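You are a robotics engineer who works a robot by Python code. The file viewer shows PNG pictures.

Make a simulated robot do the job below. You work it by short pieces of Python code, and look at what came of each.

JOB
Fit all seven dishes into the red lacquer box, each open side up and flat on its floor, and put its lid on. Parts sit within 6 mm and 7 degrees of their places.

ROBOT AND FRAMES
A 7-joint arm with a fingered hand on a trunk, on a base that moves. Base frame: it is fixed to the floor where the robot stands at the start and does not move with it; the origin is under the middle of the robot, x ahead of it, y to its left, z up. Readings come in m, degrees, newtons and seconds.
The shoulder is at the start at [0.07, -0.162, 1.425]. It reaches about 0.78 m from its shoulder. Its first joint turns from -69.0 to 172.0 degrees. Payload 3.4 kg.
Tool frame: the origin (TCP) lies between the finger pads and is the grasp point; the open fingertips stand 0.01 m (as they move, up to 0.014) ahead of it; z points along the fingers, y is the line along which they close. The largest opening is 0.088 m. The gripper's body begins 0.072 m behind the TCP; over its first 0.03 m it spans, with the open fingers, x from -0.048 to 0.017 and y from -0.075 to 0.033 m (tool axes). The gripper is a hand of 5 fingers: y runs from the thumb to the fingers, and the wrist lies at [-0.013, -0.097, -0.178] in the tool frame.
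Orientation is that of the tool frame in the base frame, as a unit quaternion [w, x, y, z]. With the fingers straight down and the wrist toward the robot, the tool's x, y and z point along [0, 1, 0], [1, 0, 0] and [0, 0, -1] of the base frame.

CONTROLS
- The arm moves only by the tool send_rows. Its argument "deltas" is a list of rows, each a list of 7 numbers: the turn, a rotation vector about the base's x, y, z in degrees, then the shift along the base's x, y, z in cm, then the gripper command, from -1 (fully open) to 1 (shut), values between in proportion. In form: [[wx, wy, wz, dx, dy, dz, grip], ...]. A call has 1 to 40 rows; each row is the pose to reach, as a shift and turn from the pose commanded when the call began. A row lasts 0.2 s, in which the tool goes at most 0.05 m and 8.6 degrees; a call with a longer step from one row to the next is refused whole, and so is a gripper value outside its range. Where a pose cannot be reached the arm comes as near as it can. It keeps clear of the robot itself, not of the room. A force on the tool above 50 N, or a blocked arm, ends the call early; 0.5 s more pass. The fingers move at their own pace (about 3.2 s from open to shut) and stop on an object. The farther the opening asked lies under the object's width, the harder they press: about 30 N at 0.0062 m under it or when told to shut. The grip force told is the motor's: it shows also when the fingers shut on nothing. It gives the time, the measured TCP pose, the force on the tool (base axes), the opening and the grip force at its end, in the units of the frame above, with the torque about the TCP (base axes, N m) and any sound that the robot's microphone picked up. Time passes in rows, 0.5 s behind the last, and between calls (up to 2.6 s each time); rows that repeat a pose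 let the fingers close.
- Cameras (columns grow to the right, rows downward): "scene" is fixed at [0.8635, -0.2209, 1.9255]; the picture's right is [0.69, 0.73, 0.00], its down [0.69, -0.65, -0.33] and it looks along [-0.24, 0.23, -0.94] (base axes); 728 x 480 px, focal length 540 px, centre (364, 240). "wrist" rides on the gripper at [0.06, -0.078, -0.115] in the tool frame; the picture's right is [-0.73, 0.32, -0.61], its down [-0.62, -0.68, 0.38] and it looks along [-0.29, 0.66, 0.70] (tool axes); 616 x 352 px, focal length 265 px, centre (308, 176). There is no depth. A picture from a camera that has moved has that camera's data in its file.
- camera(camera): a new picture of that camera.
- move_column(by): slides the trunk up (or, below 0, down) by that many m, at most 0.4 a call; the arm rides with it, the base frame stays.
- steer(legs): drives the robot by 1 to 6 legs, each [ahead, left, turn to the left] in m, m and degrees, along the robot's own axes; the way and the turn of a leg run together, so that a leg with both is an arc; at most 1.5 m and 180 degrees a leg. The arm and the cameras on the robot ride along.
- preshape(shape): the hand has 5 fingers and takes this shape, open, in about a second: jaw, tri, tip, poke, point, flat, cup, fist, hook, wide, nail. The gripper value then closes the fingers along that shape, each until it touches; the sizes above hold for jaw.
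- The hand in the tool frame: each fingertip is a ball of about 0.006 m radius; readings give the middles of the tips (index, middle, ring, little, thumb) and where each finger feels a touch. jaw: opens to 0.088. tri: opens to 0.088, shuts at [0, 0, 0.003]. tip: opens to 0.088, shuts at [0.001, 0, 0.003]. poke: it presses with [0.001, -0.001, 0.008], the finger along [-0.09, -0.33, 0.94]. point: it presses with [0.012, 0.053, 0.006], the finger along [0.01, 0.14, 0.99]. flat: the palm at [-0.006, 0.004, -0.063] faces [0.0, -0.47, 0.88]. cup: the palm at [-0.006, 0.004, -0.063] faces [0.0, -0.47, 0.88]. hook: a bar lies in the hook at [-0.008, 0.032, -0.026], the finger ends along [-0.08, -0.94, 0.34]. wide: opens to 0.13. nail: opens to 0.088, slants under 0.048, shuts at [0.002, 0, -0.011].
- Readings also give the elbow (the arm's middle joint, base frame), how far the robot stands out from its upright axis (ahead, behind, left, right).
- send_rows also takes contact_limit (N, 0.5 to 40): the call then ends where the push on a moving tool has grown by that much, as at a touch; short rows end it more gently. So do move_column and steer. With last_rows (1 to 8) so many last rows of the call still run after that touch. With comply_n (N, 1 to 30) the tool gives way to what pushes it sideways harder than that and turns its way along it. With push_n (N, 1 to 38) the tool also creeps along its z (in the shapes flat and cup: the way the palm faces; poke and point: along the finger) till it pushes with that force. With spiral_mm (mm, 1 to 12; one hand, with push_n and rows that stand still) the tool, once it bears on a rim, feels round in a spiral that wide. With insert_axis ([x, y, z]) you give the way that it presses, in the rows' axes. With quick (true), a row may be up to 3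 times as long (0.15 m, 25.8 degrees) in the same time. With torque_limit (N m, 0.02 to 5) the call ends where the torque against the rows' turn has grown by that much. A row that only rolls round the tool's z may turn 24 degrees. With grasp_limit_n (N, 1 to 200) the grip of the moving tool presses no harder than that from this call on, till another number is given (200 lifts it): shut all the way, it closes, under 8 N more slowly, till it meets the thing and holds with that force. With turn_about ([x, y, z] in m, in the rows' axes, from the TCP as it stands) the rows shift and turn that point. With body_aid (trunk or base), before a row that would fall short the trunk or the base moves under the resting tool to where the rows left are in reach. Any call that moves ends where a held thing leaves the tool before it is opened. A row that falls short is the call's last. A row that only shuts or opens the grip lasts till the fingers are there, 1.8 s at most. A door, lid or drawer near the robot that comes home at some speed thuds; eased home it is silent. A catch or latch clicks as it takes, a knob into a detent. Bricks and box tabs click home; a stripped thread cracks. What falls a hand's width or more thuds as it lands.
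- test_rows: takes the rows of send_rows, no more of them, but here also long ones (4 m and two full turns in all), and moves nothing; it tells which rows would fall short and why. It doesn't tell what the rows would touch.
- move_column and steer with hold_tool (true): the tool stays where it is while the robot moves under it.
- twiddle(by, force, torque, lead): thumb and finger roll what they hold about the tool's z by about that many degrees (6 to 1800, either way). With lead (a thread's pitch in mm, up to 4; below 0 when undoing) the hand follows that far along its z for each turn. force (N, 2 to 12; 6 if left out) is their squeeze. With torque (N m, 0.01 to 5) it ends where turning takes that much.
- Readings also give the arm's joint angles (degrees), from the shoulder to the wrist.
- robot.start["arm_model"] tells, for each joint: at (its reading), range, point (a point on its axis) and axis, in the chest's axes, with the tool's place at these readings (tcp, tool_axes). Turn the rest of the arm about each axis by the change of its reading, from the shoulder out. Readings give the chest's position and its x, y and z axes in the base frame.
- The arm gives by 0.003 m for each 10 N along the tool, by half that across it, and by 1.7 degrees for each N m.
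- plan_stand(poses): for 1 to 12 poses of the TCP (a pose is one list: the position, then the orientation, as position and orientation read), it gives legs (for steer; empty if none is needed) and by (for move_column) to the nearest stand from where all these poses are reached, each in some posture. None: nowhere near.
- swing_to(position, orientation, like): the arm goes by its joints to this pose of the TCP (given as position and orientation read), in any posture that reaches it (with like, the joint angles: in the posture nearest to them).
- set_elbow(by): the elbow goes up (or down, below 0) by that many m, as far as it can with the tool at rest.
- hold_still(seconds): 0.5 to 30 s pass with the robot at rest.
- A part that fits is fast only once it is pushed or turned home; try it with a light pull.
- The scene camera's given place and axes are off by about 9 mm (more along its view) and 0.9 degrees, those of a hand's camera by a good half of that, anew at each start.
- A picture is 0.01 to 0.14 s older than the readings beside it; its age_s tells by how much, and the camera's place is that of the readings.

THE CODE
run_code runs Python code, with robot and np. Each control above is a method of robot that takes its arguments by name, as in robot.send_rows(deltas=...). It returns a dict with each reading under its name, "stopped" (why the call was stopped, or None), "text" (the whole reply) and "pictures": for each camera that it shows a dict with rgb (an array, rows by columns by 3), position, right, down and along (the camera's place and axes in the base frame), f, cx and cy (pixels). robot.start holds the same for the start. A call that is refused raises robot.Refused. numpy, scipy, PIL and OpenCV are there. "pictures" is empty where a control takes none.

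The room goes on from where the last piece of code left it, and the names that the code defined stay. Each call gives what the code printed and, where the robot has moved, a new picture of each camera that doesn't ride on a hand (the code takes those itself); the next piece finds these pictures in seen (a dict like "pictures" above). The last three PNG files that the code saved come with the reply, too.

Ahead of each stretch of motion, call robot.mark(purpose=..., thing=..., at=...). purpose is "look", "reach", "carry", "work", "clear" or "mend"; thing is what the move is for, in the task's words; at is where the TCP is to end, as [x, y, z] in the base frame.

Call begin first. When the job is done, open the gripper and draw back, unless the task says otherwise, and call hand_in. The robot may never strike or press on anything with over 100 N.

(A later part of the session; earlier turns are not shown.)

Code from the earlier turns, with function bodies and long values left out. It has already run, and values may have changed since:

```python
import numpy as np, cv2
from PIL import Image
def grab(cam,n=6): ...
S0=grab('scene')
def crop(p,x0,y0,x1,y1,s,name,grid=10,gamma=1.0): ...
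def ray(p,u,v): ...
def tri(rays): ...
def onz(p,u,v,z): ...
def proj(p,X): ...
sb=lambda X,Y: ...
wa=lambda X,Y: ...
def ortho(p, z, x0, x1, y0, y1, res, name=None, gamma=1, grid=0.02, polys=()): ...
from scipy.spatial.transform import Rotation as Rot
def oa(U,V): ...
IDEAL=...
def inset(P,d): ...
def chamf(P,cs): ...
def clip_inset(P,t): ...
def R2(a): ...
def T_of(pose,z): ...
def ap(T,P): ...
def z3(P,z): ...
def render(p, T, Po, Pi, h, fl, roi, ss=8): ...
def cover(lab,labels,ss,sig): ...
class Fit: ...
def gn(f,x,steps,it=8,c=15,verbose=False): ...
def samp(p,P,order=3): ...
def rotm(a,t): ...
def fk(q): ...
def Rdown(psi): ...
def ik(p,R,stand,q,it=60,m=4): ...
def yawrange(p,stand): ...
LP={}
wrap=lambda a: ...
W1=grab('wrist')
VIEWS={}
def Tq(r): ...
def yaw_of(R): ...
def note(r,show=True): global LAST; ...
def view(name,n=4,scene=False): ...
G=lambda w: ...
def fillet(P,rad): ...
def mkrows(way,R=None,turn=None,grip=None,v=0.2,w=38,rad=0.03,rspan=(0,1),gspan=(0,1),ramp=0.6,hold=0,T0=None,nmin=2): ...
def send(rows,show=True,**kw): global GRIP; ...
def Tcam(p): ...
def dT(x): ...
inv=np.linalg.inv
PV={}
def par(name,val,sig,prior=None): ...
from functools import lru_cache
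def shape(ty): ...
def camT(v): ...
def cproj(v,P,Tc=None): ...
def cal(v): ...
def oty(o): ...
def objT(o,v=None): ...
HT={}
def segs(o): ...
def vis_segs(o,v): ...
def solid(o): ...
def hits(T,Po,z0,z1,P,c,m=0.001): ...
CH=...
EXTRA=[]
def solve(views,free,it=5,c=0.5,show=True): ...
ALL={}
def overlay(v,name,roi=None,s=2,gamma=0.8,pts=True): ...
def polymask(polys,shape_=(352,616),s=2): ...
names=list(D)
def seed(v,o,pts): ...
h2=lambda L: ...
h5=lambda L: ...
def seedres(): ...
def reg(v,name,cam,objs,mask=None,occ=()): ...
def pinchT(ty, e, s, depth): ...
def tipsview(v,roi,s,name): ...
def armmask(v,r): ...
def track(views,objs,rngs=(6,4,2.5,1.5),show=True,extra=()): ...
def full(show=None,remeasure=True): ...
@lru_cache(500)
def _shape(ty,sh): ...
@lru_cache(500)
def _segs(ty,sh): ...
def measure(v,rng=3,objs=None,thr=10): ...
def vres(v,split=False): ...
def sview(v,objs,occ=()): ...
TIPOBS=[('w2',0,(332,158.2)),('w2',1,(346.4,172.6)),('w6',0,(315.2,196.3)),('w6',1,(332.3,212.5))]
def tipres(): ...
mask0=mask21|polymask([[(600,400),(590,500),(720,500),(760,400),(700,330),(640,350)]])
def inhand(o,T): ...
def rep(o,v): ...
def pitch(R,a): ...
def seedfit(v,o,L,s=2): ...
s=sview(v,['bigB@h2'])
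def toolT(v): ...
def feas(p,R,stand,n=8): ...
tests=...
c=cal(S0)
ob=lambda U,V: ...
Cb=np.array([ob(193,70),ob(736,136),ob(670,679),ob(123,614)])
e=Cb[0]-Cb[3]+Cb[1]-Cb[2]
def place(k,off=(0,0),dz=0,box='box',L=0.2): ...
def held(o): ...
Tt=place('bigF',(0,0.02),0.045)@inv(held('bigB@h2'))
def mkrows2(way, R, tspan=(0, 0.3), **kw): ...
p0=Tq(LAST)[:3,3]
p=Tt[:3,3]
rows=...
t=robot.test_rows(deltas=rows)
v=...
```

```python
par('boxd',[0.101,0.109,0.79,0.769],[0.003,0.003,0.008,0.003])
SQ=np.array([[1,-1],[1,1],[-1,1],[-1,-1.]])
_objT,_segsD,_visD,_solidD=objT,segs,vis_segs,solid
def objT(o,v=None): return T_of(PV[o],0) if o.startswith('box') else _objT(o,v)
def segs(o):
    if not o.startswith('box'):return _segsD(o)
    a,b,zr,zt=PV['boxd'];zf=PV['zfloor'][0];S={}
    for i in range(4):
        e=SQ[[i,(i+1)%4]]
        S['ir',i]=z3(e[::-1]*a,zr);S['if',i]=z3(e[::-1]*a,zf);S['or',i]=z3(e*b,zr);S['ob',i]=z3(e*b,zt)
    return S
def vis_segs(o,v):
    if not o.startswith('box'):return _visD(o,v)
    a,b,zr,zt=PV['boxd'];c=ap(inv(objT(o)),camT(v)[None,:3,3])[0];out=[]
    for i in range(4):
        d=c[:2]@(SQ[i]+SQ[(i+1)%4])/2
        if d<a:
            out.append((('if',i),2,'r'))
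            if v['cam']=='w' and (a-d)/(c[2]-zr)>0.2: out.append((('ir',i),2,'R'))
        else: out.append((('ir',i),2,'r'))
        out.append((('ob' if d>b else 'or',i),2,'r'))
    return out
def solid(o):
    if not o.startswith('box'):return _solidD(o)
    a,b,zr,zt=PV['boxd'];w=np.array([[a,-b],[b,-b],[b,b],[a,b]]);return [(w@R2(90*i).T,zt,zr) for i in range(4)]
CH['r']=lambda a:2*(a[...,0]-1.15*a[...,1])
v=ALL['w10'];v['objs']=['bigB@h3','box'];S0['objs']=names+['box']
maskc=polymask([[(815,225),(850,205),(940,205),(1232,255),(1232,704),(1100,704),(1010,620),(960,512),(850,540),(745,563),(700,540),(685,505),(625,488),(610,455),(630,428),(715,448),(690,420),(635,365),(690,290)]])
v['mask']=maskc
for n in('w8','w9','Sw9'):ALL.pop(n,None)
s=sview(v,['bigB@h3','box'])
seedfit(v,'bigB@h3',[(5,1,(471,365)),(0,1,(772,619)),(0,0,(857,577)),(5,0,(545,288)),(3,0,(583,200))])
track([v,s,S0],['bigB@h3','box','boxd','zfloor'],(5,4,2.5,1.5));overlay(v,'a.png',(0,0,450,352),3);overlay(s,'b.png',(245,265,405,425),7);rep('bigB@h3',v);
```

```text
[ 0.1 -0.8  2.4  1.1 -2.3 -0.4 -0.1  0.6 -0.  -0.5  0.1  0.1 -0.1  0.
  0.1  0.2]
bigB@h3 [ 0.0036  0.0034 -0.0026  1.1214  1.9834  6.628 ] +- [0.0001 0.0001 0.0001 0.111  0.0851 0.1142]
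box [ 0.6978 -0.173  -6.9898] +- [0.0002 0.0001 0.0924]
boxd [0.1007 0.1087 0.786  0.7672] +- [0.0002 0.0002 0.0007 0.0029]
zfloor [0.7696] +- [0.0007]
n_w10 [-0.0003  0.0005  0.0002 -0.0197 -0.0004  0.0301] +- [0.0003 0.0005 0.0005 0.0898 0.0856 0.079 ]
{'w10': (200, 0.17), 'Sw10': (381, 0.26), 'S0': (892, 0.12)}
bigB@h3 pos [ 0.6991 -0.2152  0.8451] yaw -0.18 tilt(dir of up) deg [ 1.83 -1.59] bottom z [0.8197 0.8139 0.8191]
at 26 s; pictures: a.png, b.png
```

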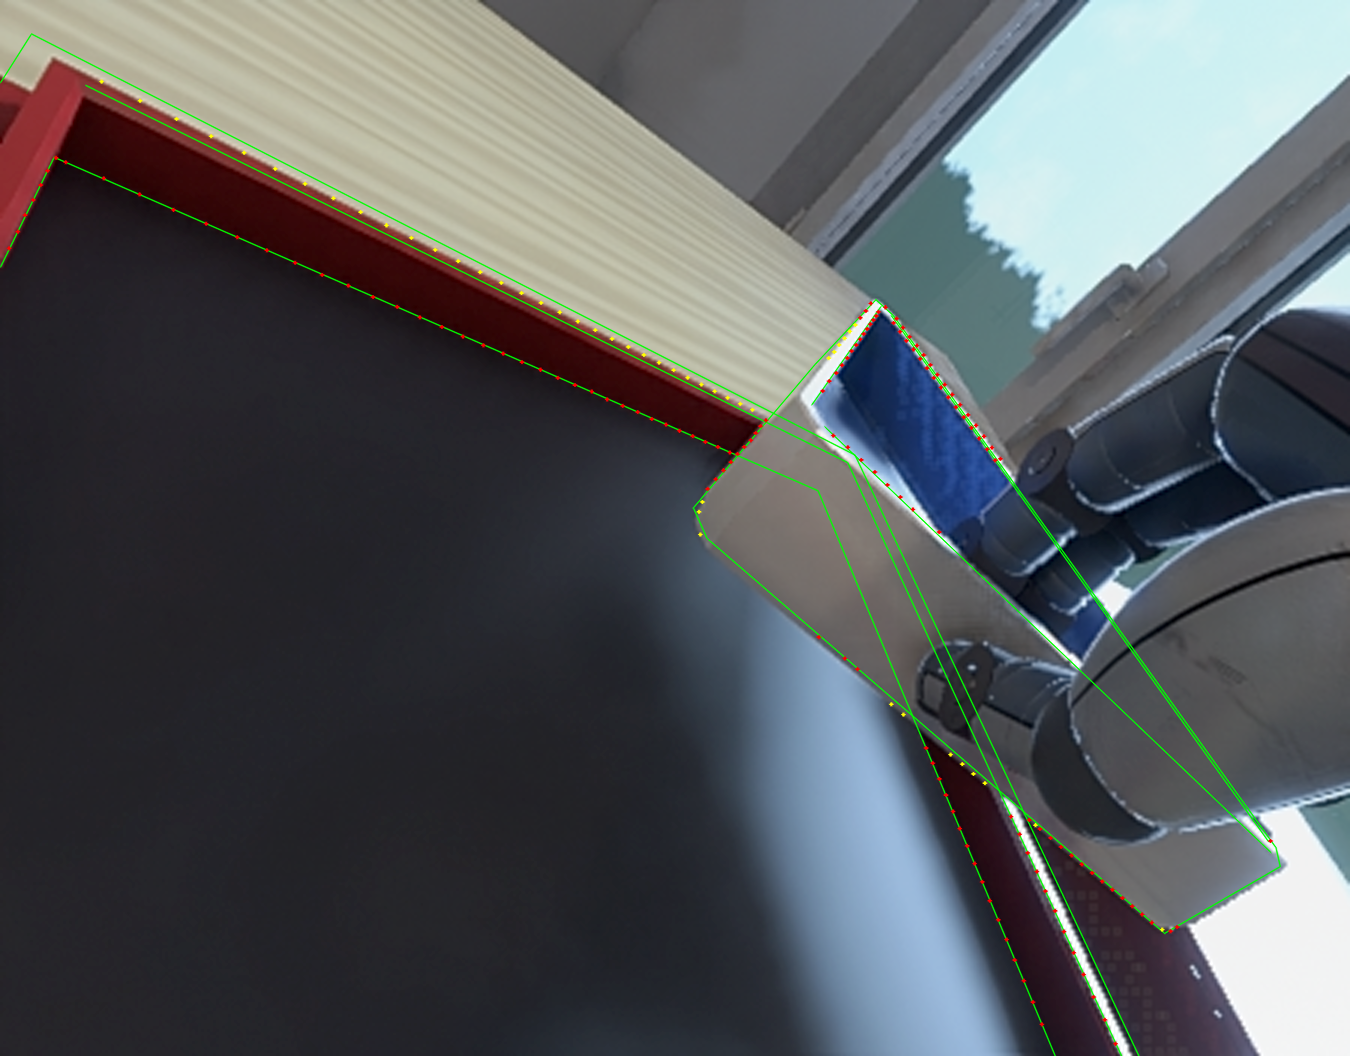

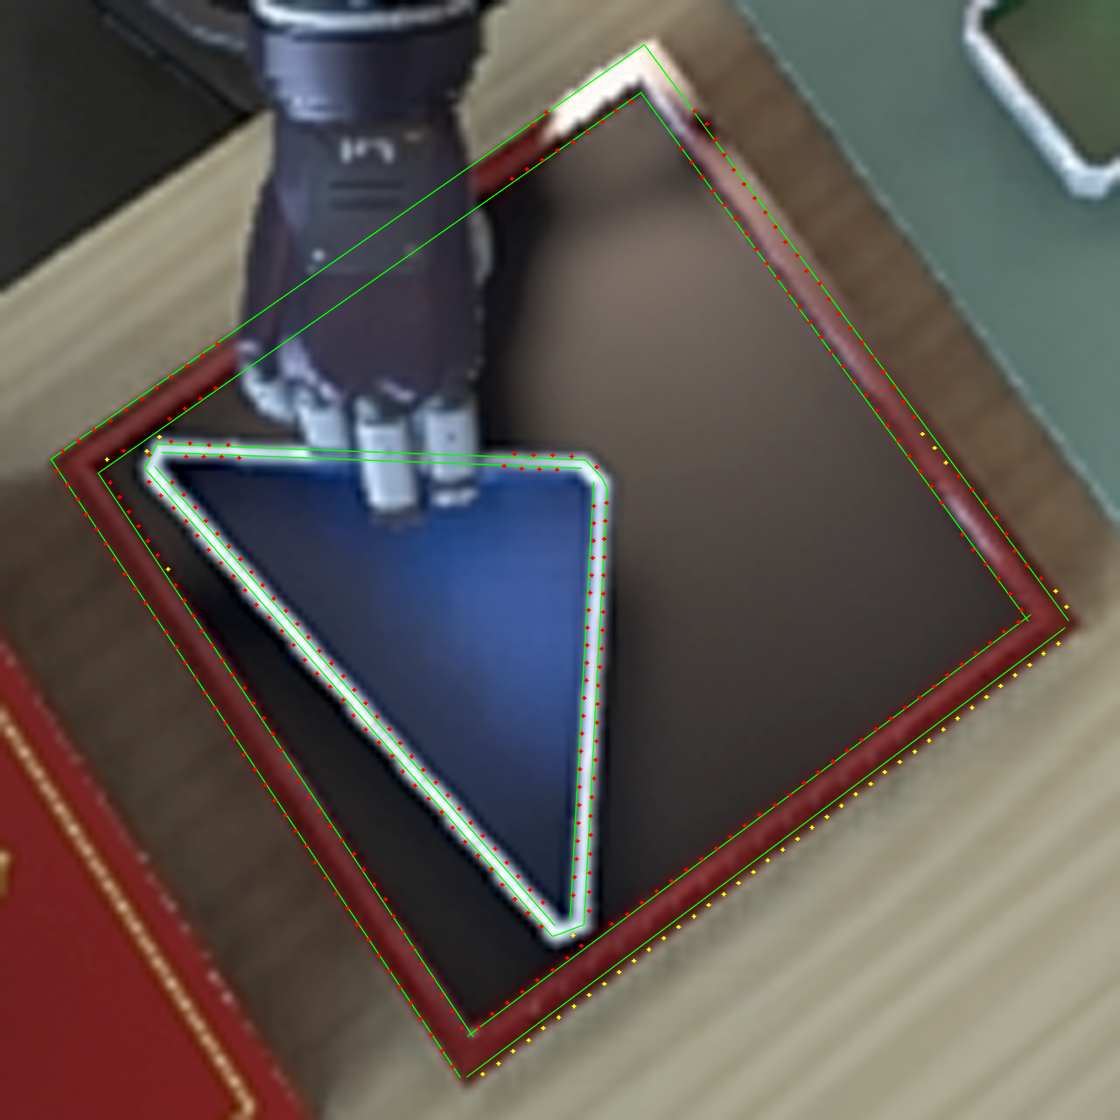

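```python
par('boxd',[0.101,0.105,0.787,0.768,0.110],[0.003,0.003,0.008,0.002,0.003])
def segs(o):
    if not o.startswith('box'):return _segsD(o)
    a,b,zr,zt,c=PV['boxd'];zf=PV['zfloor'][0];S={}
    for i in range(4):
        e=SQ[[i,(i+1)%4]]
        S['ir',i]=z3(e[::-1]*a,zr);S['if',i]=z3(e[::-1]*a,zf);S['or',i]=z3(e*b,zr);S['ob',i]=z3(e*c,zt);S['ol',i]=z3(e*c,zf)
    return S
def vis_segs(o,v):
    if not o.startswith('box'):return _visD(o,v)
    a,b,zr,zt,cc=PV['boxd'];zf=PV['zfloor'][0];c=ap(inv(objT(o)),camT(v)[None,:3,3])[0];out=[]
    for i in range(4):
        d=c[:2]@(SQ[i]+SQ[(i+1)%4])/2
        if d<a:
            out.append((('if',i),2,'r'))
            if v['cam']=='w' and (a-d)/(c[2]-zr)>0.2: out.append((('ir',i),2,'r'))
        else: out.append((('ir',i),2,'r'))
        sh=b+(b-d)/(c[2]-zr)*(zr-zf)
        out.append((('ob' if d>cc else 'or' if sh>cc else 'ol',i),2,'r'))
    return out
def solid(o):
    if not o.startswith('box'):return _solidD(o)
    a,b,zr,zt,c=PV['boxd'];w=np.array([[a,-b],[b,-b],[b,b],[a,b]]);return [(w@R2(90*i).T,zt,zr) for i in range(4)]
track([v,s,S0],['bigB@h3','box','boxd','zfloor'],(4,2.5,1.5),show=False)
full(show=['x']);full(show=['cs','cw','shape','zmat','box','boxd','zfloor','n_w10'])
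overlay(v,'a.png',(0,0,450,352),3);overlay(s,'b.png',(245,265,405,425),7);rep('bigB@h3',v);
```

```text
{'S0': (887, 0.11), 'w1': (302, 0.08), 'w4': (575, 0.11), 'w3': (571, 0.1), 'w2': (136, 0.08), 'w5': (63, 0.26), 'w6': (358, 0.26), 'Sw6': (99, 0.15), 'w7': (268, 0.16), 'w10': (200, 0.11), 'Sw10': (379, 0.18)}
cs [ 0.0036 -0.0034  0.0069 -1.0358 -0.0601 -0.1799] +- [0.0029 0.0029 0.0037 0.145  0.1396 0.069 ]
cw [-0.0069  0.0015  0.0104 -0.0564 -0.0611 -0.0307] +- [0.0004 0.0004 0.0008 0.0609 0.0587 0.0611]
shape [0.1996 0.0013 0.0099 0.005  0.002  0.0024 0.0277 0.0003] +- [0.0005 0.0001 0.0001 0.0001 0.001  0.0001 0.0001 0.0001]
zmat [0.7719] +- [0.0008]
box [ 0.6968 -0.1719 -7.2448] +- [0.0005 0.0007 0.1062]
zfloor [0.7703] +- [0.0009]
n_w10 [-0.0004  0.0003  0.0001 -0.0165 -0.0023  0.0501] +- [0.0004 0.0005 0.0005 0.0877 0.0878 0.0808]
boxd [0.1005 0.0995 0.7893 0.7672 0.1109] +- [0.0003 0.0006 0.0009 0.0019 0.0003]
{'S0': (887, 0.11), 'w1': (302, 0.08), 'w4': (575, 0.11), 'w3': (571, 0.1), 'w2': (138, 0.08), 'w5': (62, 0.25), 'w6': (357, 0.25), 'Sw6': (100, 0.15), 'w7': (270, 0.17), 'w10': (200, 0.11), 'Sw10': (378, 0.17)}
bigB@h3 pos [ 0.6987 -0.2146  0.8454] yaw -0.26 tilt(dir of up) deg [ 1.84 -1.56] bottom z [0.8199 0.814  0.8192]
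at 26 s; pictures: a.png, b.png
```

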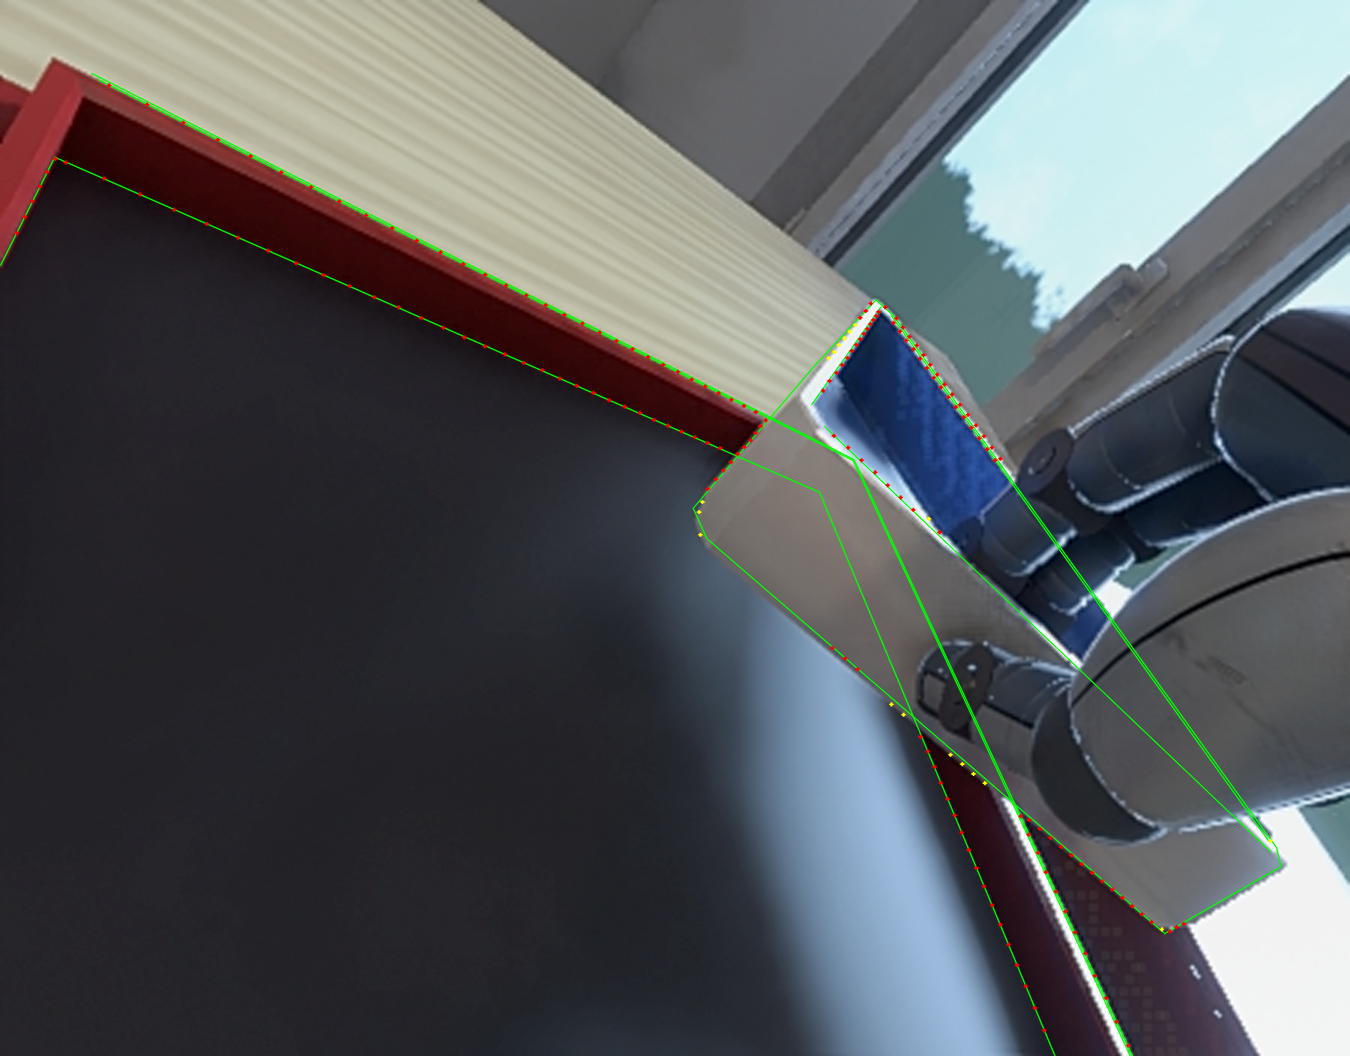

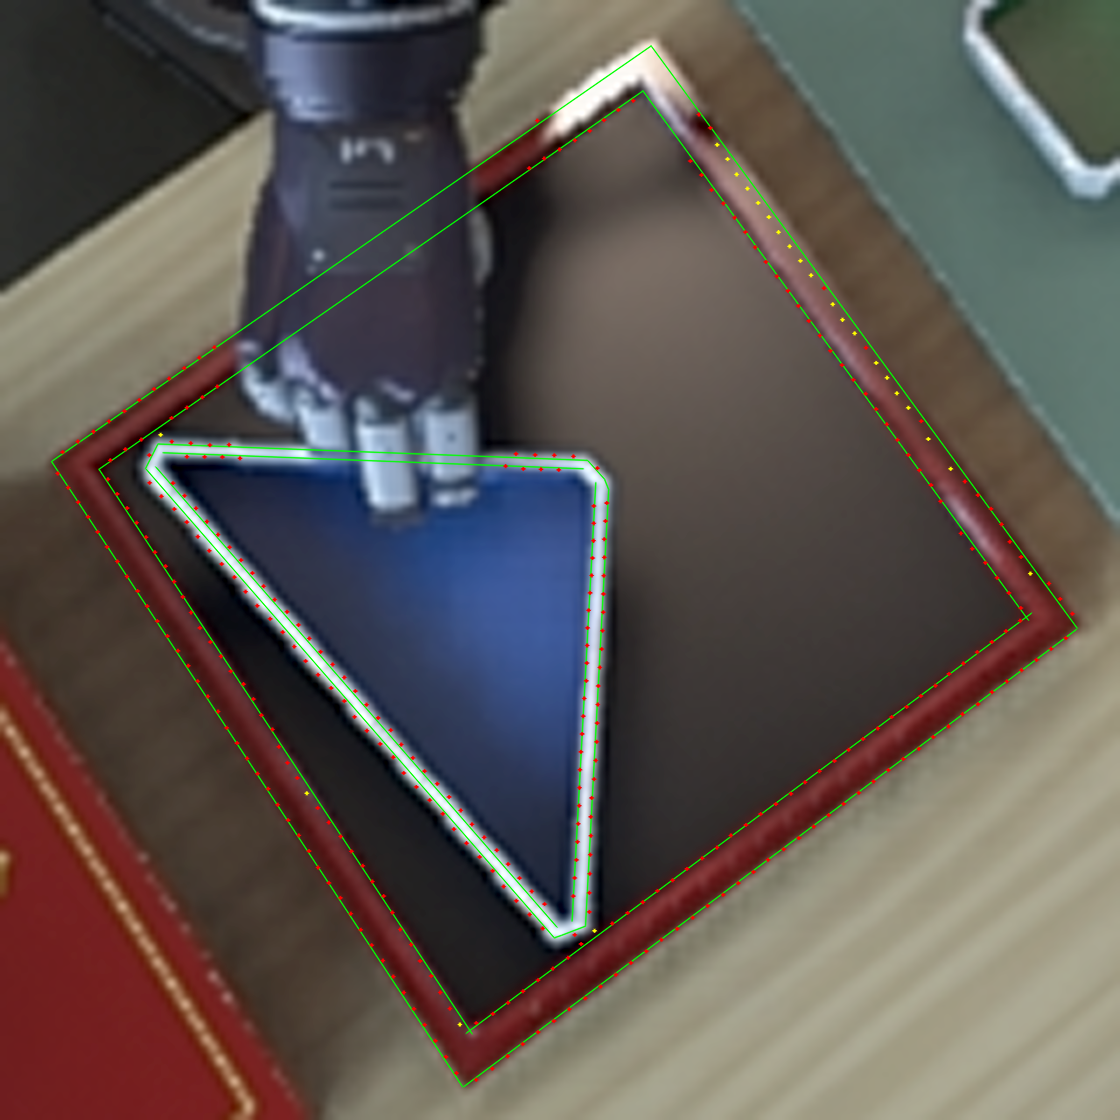

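```python
_visB=vis_segs
def vis_segs(o,v):
    out=_visB(o,v)
    if o.startswith('box'):
        ks=[k for k,_,_ in out];out=[x for x in out if not(x[0][0]=='ir' and ('if',x[0][1]) in ks)]
    return out
def cornerres():
    a,b,zr,zt,c=PV['boxd'];u=ALL['w10']
    return ((cproj(u,ap(objT('box'),[[a,a,zr],[b,b,zr]]))-np.array([[84,97],[54,59]])/3)/0.4).ravel()
EXTRA[:]=[tipres,cornerres];PV['boxd'][1:3]=[0.1045,0.7865]
full(show=['x']);full(show=['cs','cw','shape','zmat','box','boxd','zfloor','n_w10']);print(cornerres())
def boxrel(o,v=None,box='box'):
    T=inv(objT(box))@objT(o,v);P,Po,Pi,h=shape(oty(o));return ap(T,z3(Po,-h)),ap(T,z3(Po,0))
def dev(o,k,v=None,box='box'):
    T=objT(o,v);Tn=place(k,box=box);h=PV['shape'][6];Rb=objT(box)[:3,:3]
    d=Rb.T@(ap(T,[[0,0,-h/2]])[0]-ap(Tn,[[0,0,-h/2]])[0]);a=wrap(np.degrees(np.arctan2(T[1,0],T[0,0])-np.arctan2(Tn[1,0],Tn[0,0])))
    print(o,'dev mm',(d*1000).round(1),'yaw %.2f'%a,'bottom over floor mm',((boxrel(o,v,box)[0][::2,2]-PV['zfloor'][0])*1000).round(1));return d,a
dev('bigB@h3','bigF',v)
Tt=place('bigF',(0,0.012),0.004)@inv(held('bigB@h3'));print(Tt,yaw_of(Tt))
rows=mkrows([Tt[:3,3]+[0,0,0.025],Tt[:3,3]],Tt[:3,:3],v=0.04,rspan=(0,0.5),rad=0.01,T0=toolT(v))
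print(len(rows),robot.test_rows(deltas=rows)['text'])
```

```text
{'S0': (886, 0.11), 'w1': (303, 0.08), 'w4': (575, 0.11), 'w3': (571, 0.1), 'w2': (139, 0.08), 'w5': (59, 0.25), 'w6': (356, 0.24), 'Sw6': (100, 0.15), 'w7': (271, 0.16), 'w10': (187, 0.19), 'Sw10': (379, 0.16)}
cs [ 0.0031 -0.003   0.0072 -1.0141 -0.0382 -0.1702] +- [0.0029 0.0029 0.0037 0.1453 0.1394 0.0694]
cw [-0.0069  0.0015  0.0104 -0.0689 -0.0598 -0.0345] +- [0.0004 0.0004 0.0008 0.0619 0.0599 0.0613]
shape [0.1996 0.0013 0.0099 0.0051 0.002  0.0024 0.0277 0.0003] +- [0.0005 0.0001 0.0001 0.0001 0.001  0.0001 0.0001 0.0001]
zmat [0.7719] +- [0.0008]
box [ 0.6966 -0.1718 -7.2744] +- [0.0005 0.0007 0.1065]
zfloor [0.7705] +- [0.0009]
n_w10 [-0.0004  0.0003  0.0001  0.0049 -0.0162  0.0095] +- [0.0004 0.0005 0.0005 0.0906 0.0882 0.0814]
boxd [0.1003 0.1052 0.7852 0.767  0.1108] +- [0.0003 0.0003 0.0009 0.0019 0.0003]
{'S0': (885, 0.1), 'w1': (303, 0.08), 'w4': (575, 0.11), 'w3': (571, 0.1), 'w2': (138, 0.08), 'w5': (59, 0.25), 'w6': (357, 0.24), 'Sw6': (100, 0.15), 'w7': (275, 0.17), 'w10': (199, 0.24), 'Sw10': (378, 0.16)}
[ 0.7268 -3.1271 -2.1123  2.059 ]
bigB@h3 dev mm [ 7.  24.9 47.2] yaw 7.02 bottom over floor mm [49.5 43.5 48.8]
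[[ 0.754   0.5922  0.2842  0.6558]
 [ 0.6561 -0.6584 -0.3688 -0.193 ]
 [-0.0313  0.4646 -0.885   0.7867]
 [ 0.      0.      0.      1.    ]] -48.03239846398124
9 every row is in reach
fingertips at the last pose, as now bent (base frame): [[0.667, -0.194, 0.788], [0.655, -0.203, 0.788], [0.622, -0.183, 0.833], [0.612, -0.187, 0.837], [0.655, -0.191, 0.786]]
at 26 s; pictures: scene
```

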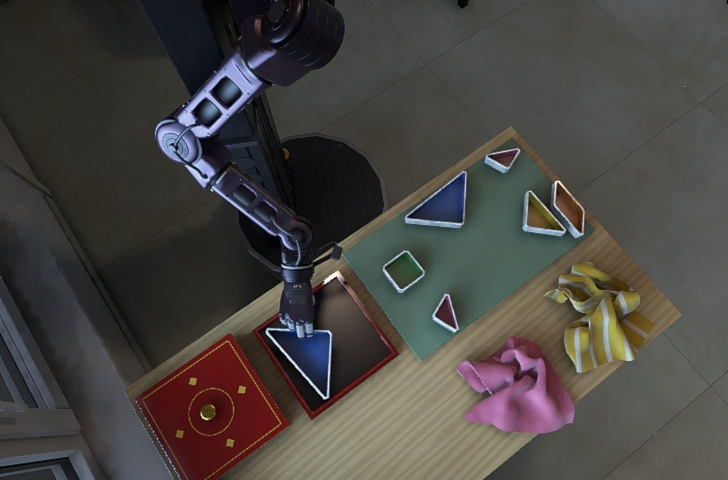

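```python
r=send(rows,contact_limit=5);print(r['fingertips'])
NV=[10]
def look(name,prev,others=(),rngs=(8,5,3,1.5),pics=True,box='box'):
    # new pictures; refit the held dish (prev: its last in-hand id)
    global v,s
    NV[0]+=1;n='w%d'%NV[0];o='%s@h%d'%(name,NV[0]);inhand(o,held(prev))
    v=reg(view(n,scene=True),n,'w',[o,box]+list(others),maskc);s=sview(v,[o,box]+list(others))
    def pin():
        t=ap(inv(held(o)),v['tips'][[0,1,4]]).mean(0);t0=ap(inv(held(prev)),TIPS0[prev][[0,1,4]]).mean(0);return (t-t0)/0.001
    TIPS0[o]=v['tips'];ex=EXTRA[:];EXTRA[:]=[pin]
    track([s],[o],(10,7,4),show=False);track([v,s],[o],rngs,show=False);EXTRA[:]=ex
    print({u['name']:(sum(len(m[3]) for m in u['M'] if m[0]==o),round(float(np.median(np.abs(np.concatenate([np.zeros(1)]+[r for m,r in zip(u['M'],vres(u,True)) if m[0]==o])))),2)) for u in(v,s)},'tool corr',PV['n_'+n])
    if pics: overlay(v,'a.png',(100,20,480,352),3);overlay(s,'b.png',(245,265,405,425),7)
    return o
TIPS0={'bigB@h3':ALL['w10']['tips']}
cur=look('bigB','bigB@h3');dev(cur,'bigF',v);
```

```text
t 28.7 pos [ 0.6559 -0.1921  0.7861] yaw -48.05 z [ 0.289 -0.369 -0.883] F [-0.7, -0.2, -2.7] M [0.07, 0.08, 0.01] w 0.0072 gf 30.2 stop None
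   q [-44.5, 1.2, 38.3, 93.9, -48.8, -52.8, 107.2] chest z 1.2847 {'touch': [[0.0066, 0.005, 0.0013], [-0.0077, 0.0051, 0.0014], None, None, [-0.0007, 0.0018, 0.0012]], "joints allow a turn about the tool's z of": [0.0, -360.0]}
[[0.0069, 0.0076, 0.0018], [-0.0064, 0.0085, 0.0015], [-0.0211, -0.0043, -0.0553], [-0.0319, -0.0054, -0.0594], [0.0008, -0.0008, -0.0014]]
{'w11': (139, 0.56), 'Sw11': (124, 0.27)} tool corr [-0.0001  0.0008 -0.0009 -0.0063 -0.0047  0.0035]
bigB@h11 dev mm [-1.4 12.6  5.6] yaw 0.62 bottom over floor mm [6.4 5.7 4.6]
at 29 s; pictures: scene, a.png, b.png
```

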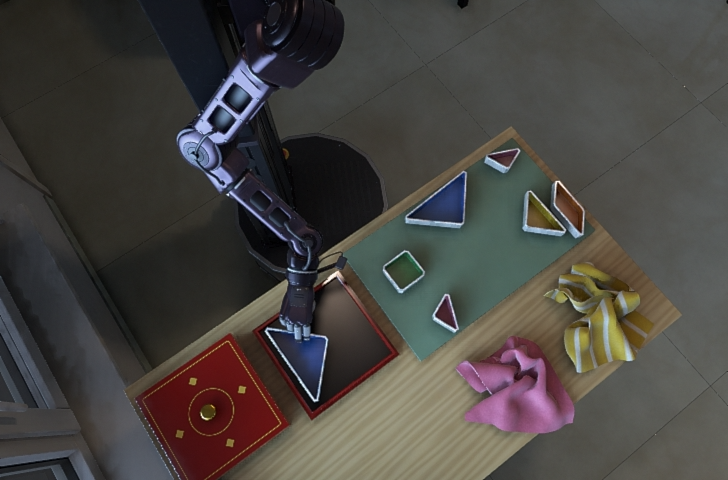

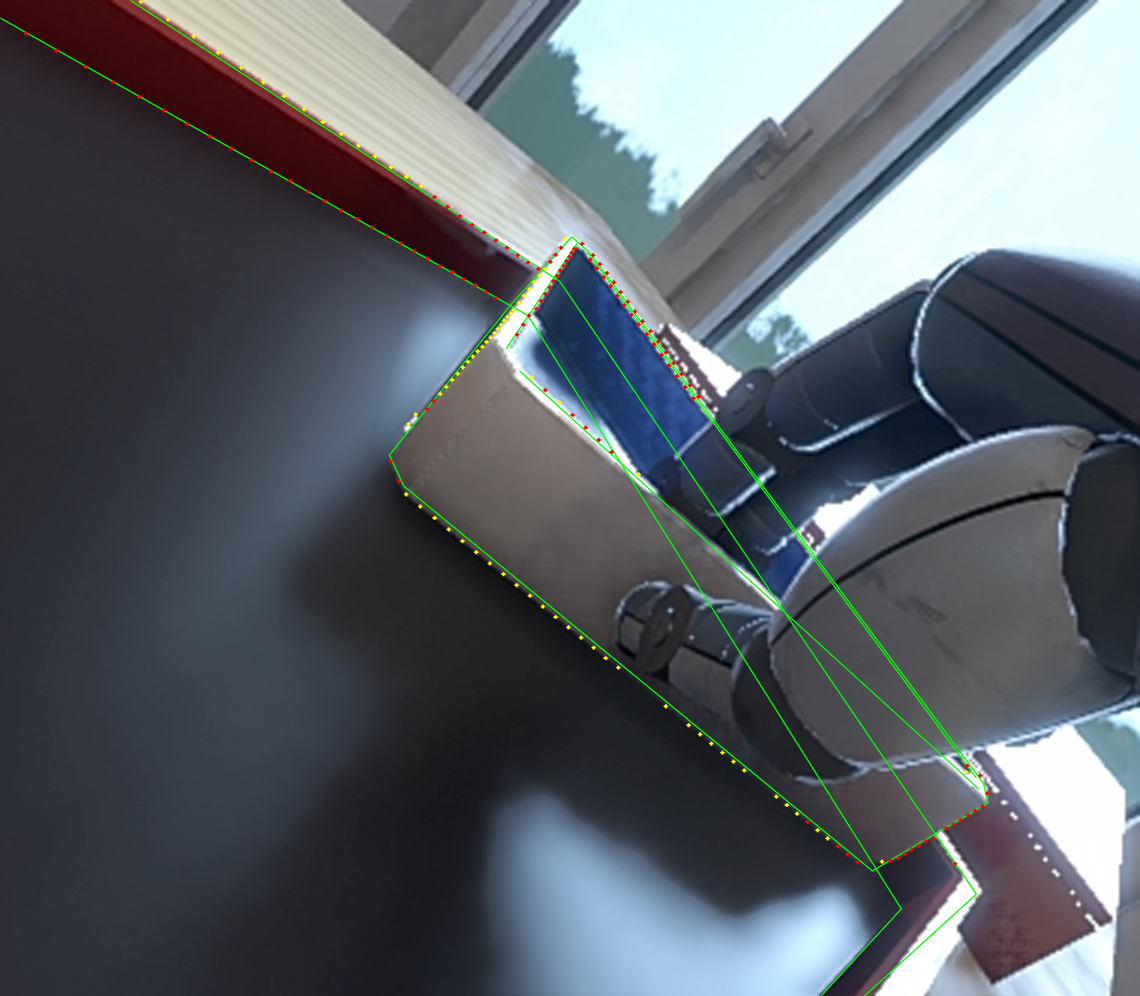

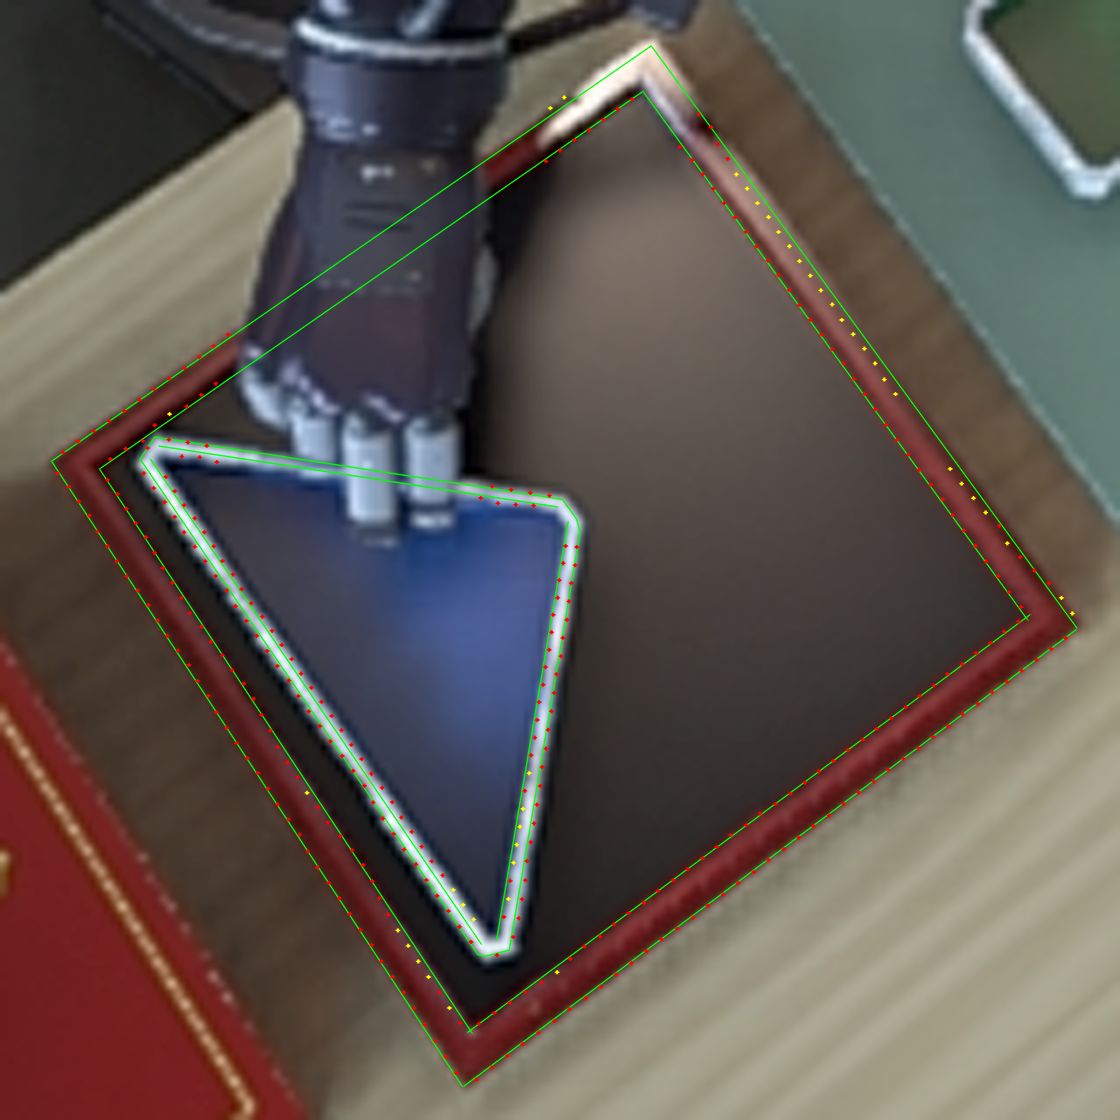

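```python
for a,b in[((236,52),(912,90)),((170,10),(907,32))]:
    print(tri([ray(cal(ALL['w4']),a[0]/2,a[1]/2),ray(cal(S0),330+b[0]/5,120+b[1]/5)]))
print(tri([ray(cal(W1),230+1288/8,808/8),ray(cal(S0),330+455/5,120+1205/5)]))
def zoom(u,roi,s,gamma=0.7):
    x0,y0,x1,y1=roi;return (255*(cv2.resize(u['rgb'][y0:y1,x0:x1],None,fx=s,fy=s,interpolation=cv2.INTER_CUBIC)/255.)**gamma).astype(np.uint8)
Image.fromarray(np.vstack([np.hstack([zoom(v,(220,130,290,200),7),zoom(v,(370,260,440,330),7),zoom(ALL['w7'],(225,125,295,195),7)]),np.hstack([zoom(VIEWS['w9'],(225,125,295,195),7),zoom(VIEWS['w9'],(370,270,440,340),7),zoom(ALL['w10'],(0,5,70,75),7,0.6)])])).save('a.png')
Image.fromarray(zoom(v,(380,240,500,352),8,0.6)).save('b.png')
```

```text
(array([0.6413, 0.4777, 0.7686]), [np.float64(1.0410791766405506e-06), np.float64(1.0410791764876703e-06)])
(array([0.6172, 0.504 , 0.7609]), [np.float64(0.00016984168254450402), np.float64(0.00016984168254476935)])
(array([ 0.8615, -0.0506,  0.7704]), [np.float64(0.0007168144270343104), np.float64(0.0007168144270341344)])
at 29 s; pictures: a.png, b.png
```

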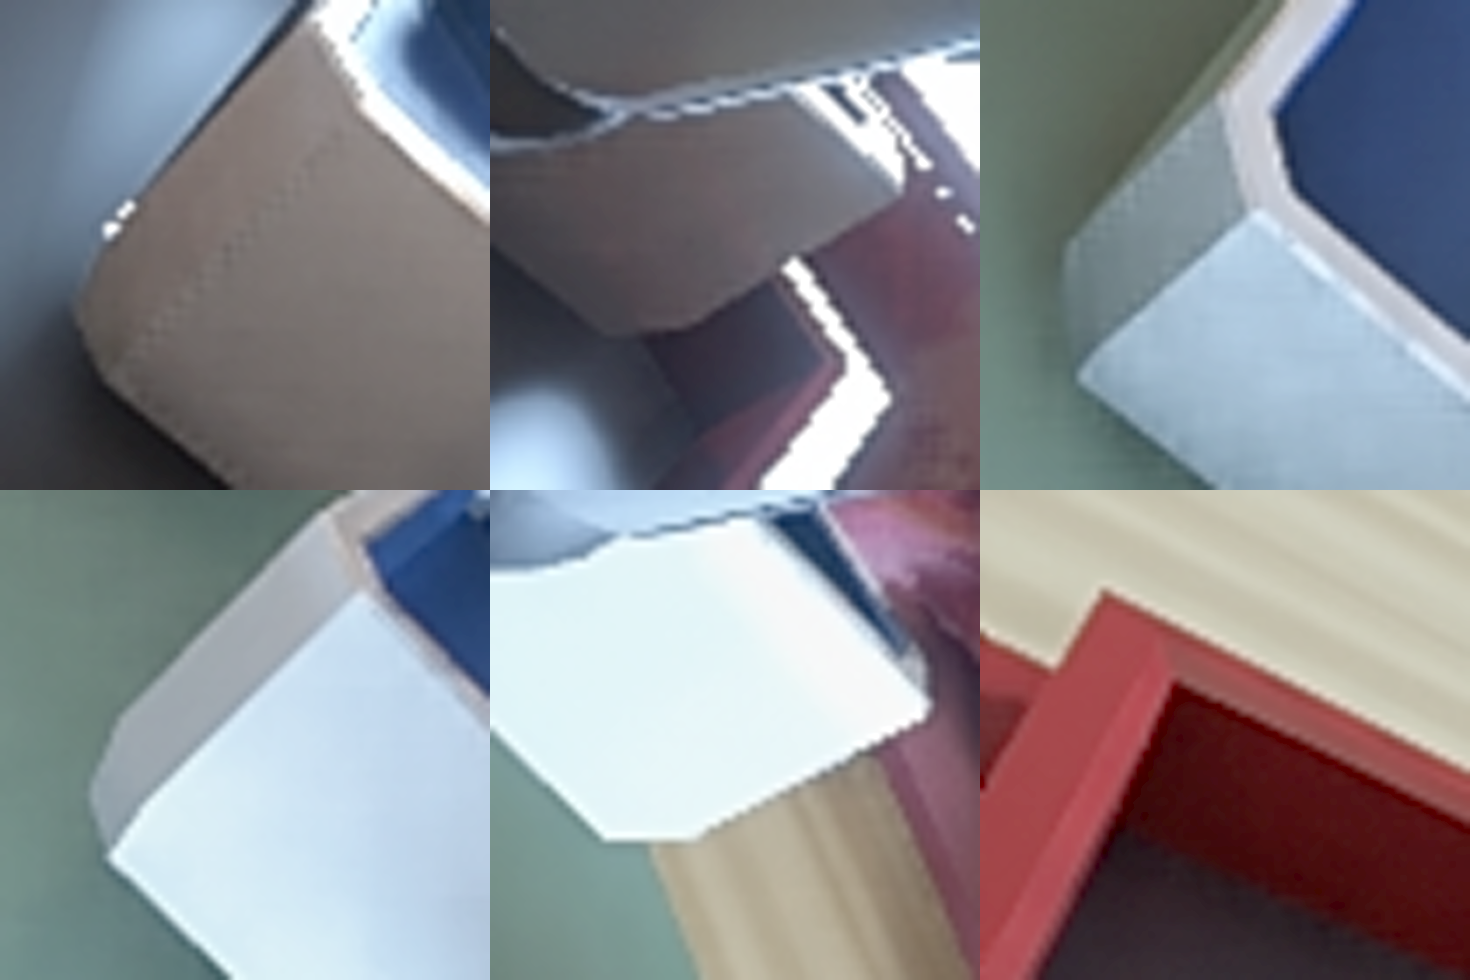

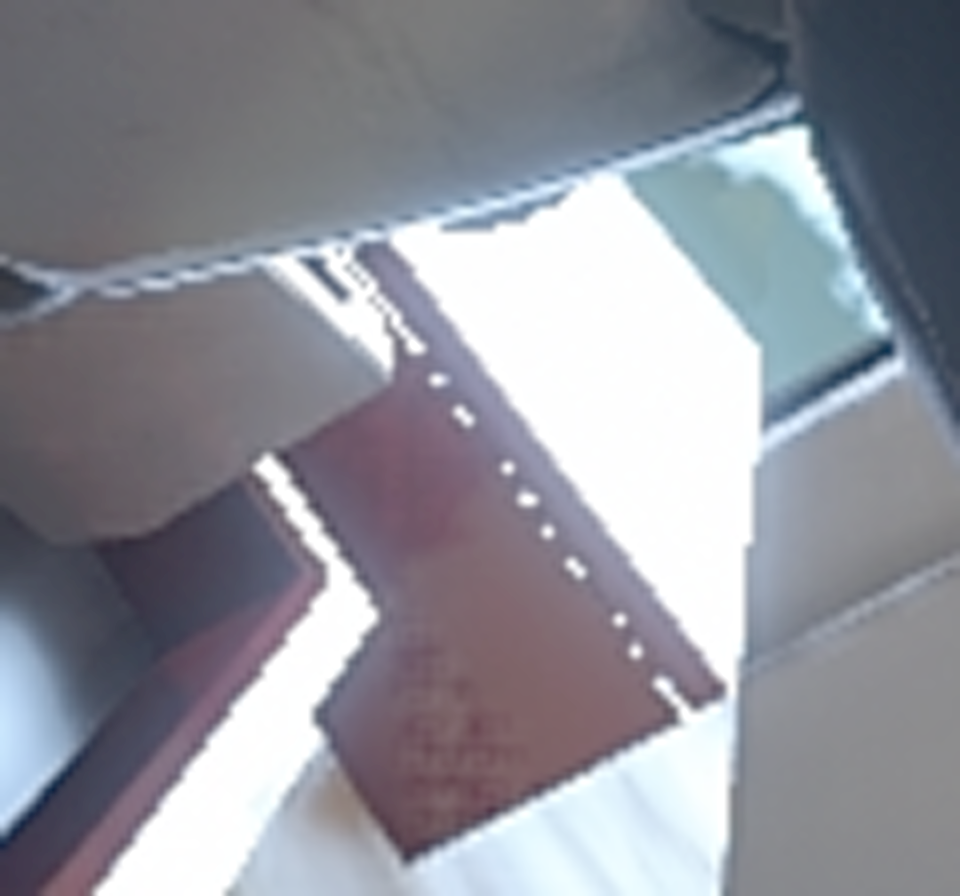

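```python
sh=PV['shape'].copy();zr_=PV['zmat'][0]+sh[6];sh[6]=0.030;sh[7]=0.0018
par('shape',np.r_[sh,0.0045],[0.005,0.002,0.003,0.003,0.001,0.001,0.003,0.001,0.001],prior=[0.2,0.001,0.01,0.005,0.002,0.003,0.030,0.0018,0.0045]);PV['zmat'][0]=zr_-0.03
@lru_cache(500)
def _shape(ty,sh):
    L,d,c0,c1,c2,t,h=sh[:7]
    P=inset(IDEAL[ty]*L/4,d);return P,chamf(P,[c0,c1,c2]),inset(P,t),h
@lru_cache(500)
def _segs(ty,sh):
    P,Po,Pi,h=_shape(ty,sh);n=len(Po);S={};Pb=inset(Po,sh[7]);Pc=inset(Po,sh[5]);fh=sh[8]
    for i in range(len(Pi)): S['i',i]=np.array([[*Pc[(2*i+2)%n],0],[*Pc[2*i+1],0]])
    for i in range(n):
        j=(i+1)%n
        S['o',i]=z3(Po[[i,j]],0);S['b',i]=z3(Po[[i,j]],fh-h);S['f',i]=z3(Pb[[i,j]],-h)
        S['vd',i]=np.array([[*Po[i],0],[*Po[i],fh-h]]);S['vu',i]=S['vd',i][::-1]
    return S
def _visD(o,v):
    P,Po,Pi,h=shape(oty(o));c=ap(inv(objT(o,v)),camT(v)[None,:3,3])[0];n=len(Po);tp,fh=PV['shape'][7:9]
    e=np.roll(Po,-1,0)-Po;N=np.c_[e[:,1],-e[:,0]];N/=np.linalg.norm(N,axis=1)[:,None];d=((c[:2]-Po)*N).sum(1);fr=d>0
    out=[(('i',i),0 if fr[2*i+1] else 1,'w') for i in range(len(Pi))]
    for i in range(n):
        sl=d[i]/(c[2]+h)
        if not fr[i]: out.append((('o',i),1,'w'))
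        elif sl>tp/fh: out.append((('f',i),0,'w'))
        elif sl>0.2: out.append((('b',i),0,'w'))
        elif v['cam']=='s' and sl<0.03: out.append((('o',i),1,'w'))
        if fr[i] and not fr[i-1]: out.append((('vd',i),0,'w'))
        if fr[i-1] and not fr[i]: out.append((('vu',i),0,'w'))
    return out
def cornerres():
    a,b,zr,zt,c=PV['boxd'];u=ALL['w10']
    return ((cproj(u,ap(objT('box'),[[b,b,zr]]))-np.array([[54,59]])/3)/0.4).ravel()
def tipres():
    out=[]
    for n,i,q in TIPOBS:
        u=ALL[n];out+=list((cproj(u,ap(toolT(u),u['tips'][[i]]))[0]-q)/1.5)
    out.append((toolT(ALL['w7'])[2,3]-0.0099-PV['zmat'][0]-0.0045)/0.002)
    return np.array(out)
EXTRA[:]=[tipres,cornerres]
for n,o in(('w8','bigB@h1'),('w9','bigB@h2')):ALL[n]=VIEWS[n];ALL[n]['mask']=maskc;track([ALL[n]],[o],(5,3,1.5),show=False)
track([v,s],[cur],(4,2.5,1.5),show=False)
full(show=['x']);full(show=['cs','cw','shape','zmat','box','boxd','zfloor','bw','bs','kw']);dev(cur,'bigF',v);overlay(v,'a.png',(100,20,480,352),3)
```

```text
{'S0': (853, 0.09), 'w1': (298, 0.1), 'w4': (534, 0.1), 'w3': (531, 0.1), 'w2': (138, 0.09), 'w5': (60, 0.06), 'w6': (299, 0.1), 'Sw6': (66, 0.07), 'w7': (232, 0.14), 'w10': (190, 0.19), 'Sw10': (357, 0.15), 'w11': (168, 0.13), 'Sw11': (349, 0.18), 'w8': (254, 0.12), 'w9': (282, 0.1)}
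cs [-0.     -0.0055  0.0093 -1.087   0.0963 -0.1773] +- [0.0026 0.0029 0.0037 0.1457 0.1245 0.0649]
cw [-0.007   0.0014  0.0096 -0.0771 -0.031  -0.0721] +- [0.0004 0.0004 0.0007 0.057  0.055  0.056 ]
kw [0.0004 0.002 ] +- [0.0016 0.0013]
bs [0.1486 0.7657] +- [0.0389 0.1566]
bw [0.2875 0.3391] +- [0.037  0.0976]
shape [0.1991 0.0012 0.0099 0.0054 0.002  0.0025 0.0296 0.0019 0.0056] +- [0.0005 0.0001 0.0001 0.0001 0.001  0.0001 0.0001 0.0001 0.0006]
zmat [0.7712] +- [0.0007]
box [ 0.6954 -0.171  -7.2598] +- [0.0005 0.0006 0.0935]
zfloor [0.7702] +- [0.0007]
boxd [0.1002 0.1048 0.7859 0.7669 0.1107] +- [0.0002 0.0003 0.0007 0.0019 0.0003]
{'S0': (851, 0.09), 'w1': (300, 0.1), 'w4': (535, 0.1), 'w3': (533, 0.1), 'w2': (137, 0.08), 'w5': (59, 0.09), 'w6': (299, 0.1), 'Sw6': (67, 0.08), 'w7': (226, 0.14), 'w10': (187, 0.12), 'Sw10': (357, 0.13), 'w11': (169, 0.13), 'Sw11': (351, 0.17), 'w8': (258, 0.12), 'w9': (289, 0.12)}
bigB@h11 dev mm [-0.9 12.7  4.1] yaw 0.88 bottom over floor mm [5.1 3.8 3.1]
at 29 s; pictures: a.png
```

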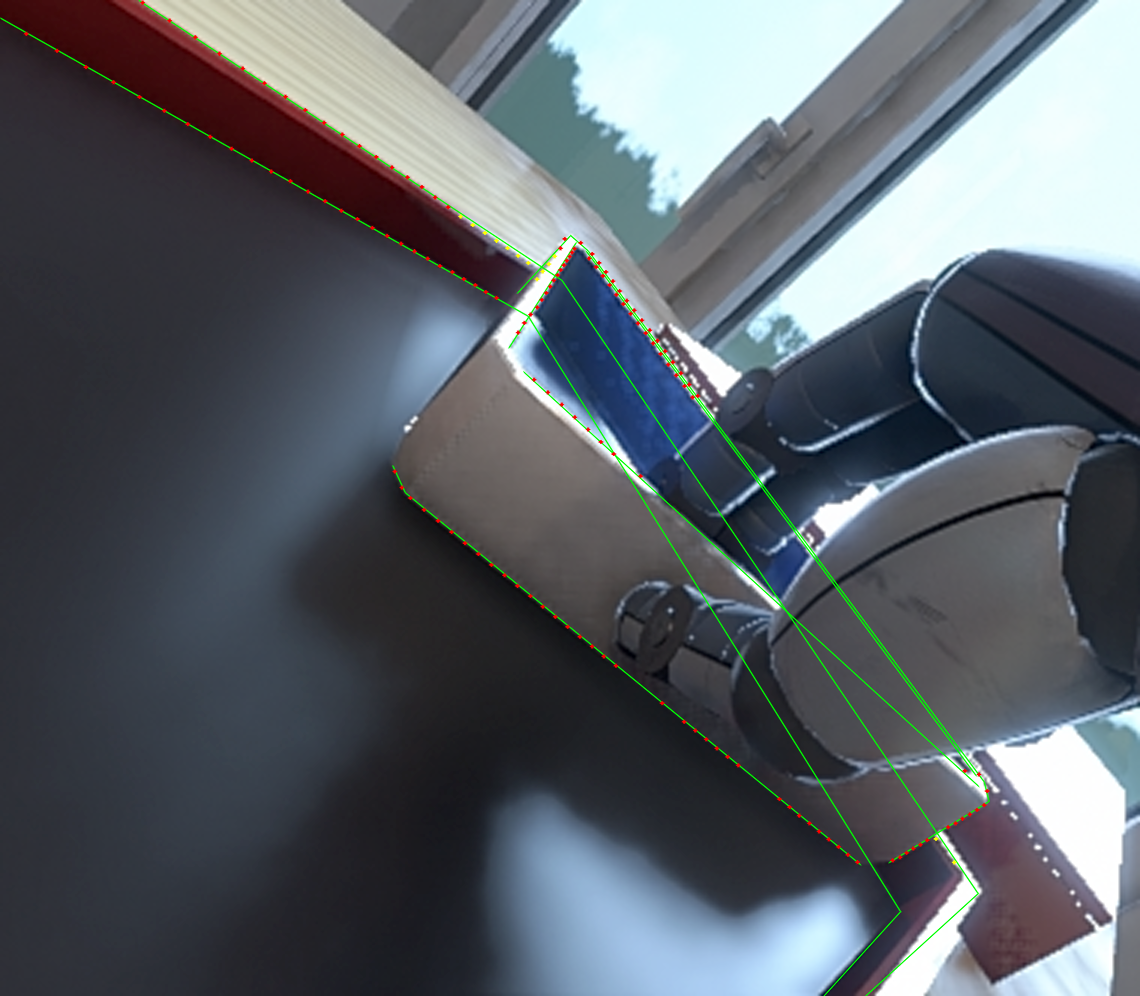

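```python
def tgt(k,off,dz,o=None): return place(k,np.array(off)/1000,dz/1000)@inv(held(o or cur))
def now(v):
    T=toolT(v).copy();return T
T1=tgt('bigF',(2,-1.0),1.5);T2=tgt('bigF',(2,-1.2),-0.3)
rows=mkrows([T1[:3,3],T2[:3,3]],T2[:3,:3],v=0.018,rspan=(0,0.6),rad=0.002,T0=now(v),ramp=0.4)
r=send(rows,contact_limit=4);print(r['fingertips'])
cur=look('bigB',cur);dev(cur,'bigF',v);
```

```text
t 30.3 pos [ 0.6577 -0.2051  0.7833] yaw -49.44 z [ 0.288 -0.368 -0.884] F [-0.3, 1.4, 1.1] M [0.05, 0.06, 0.05] w 0.0074 gf 30.3 stop None
   q [-44.2, 2.0, 39.5, 91.1, -48.5, -51.0, 109.0] chest z 1.2847 {'touch': [[0.0073, 0.007, 0.0007], [-0.0067, 0.0052, 0.0013], None, None, [0.0004, 0.0023, 0.0005]], "joints allow a turn about the tool's z of": [10.0, -80.0]}
[[0.0069, 0.0076, 0.0018], [-0.0064, 0.0085, 0.0015], [-0.0211, -0.0043, -0.0553], [-0.0319, -0.0054, -0.0594], [0.0008, -0.0008, -0.0014]]
{'w12': (96, 0.27), 'Sw12': (102, 0.36)} tool corr [-0.0009 -0.0003  0.0001  0.1145 -0.1637 -0.1051]
bigB@h12 dev mm [ 2.6 -1.   0.8] yaw -0.41 bottom over floor mm [0.3 1.6 0.5]
at 30 s; pictures: scene, a.png, b.png
```

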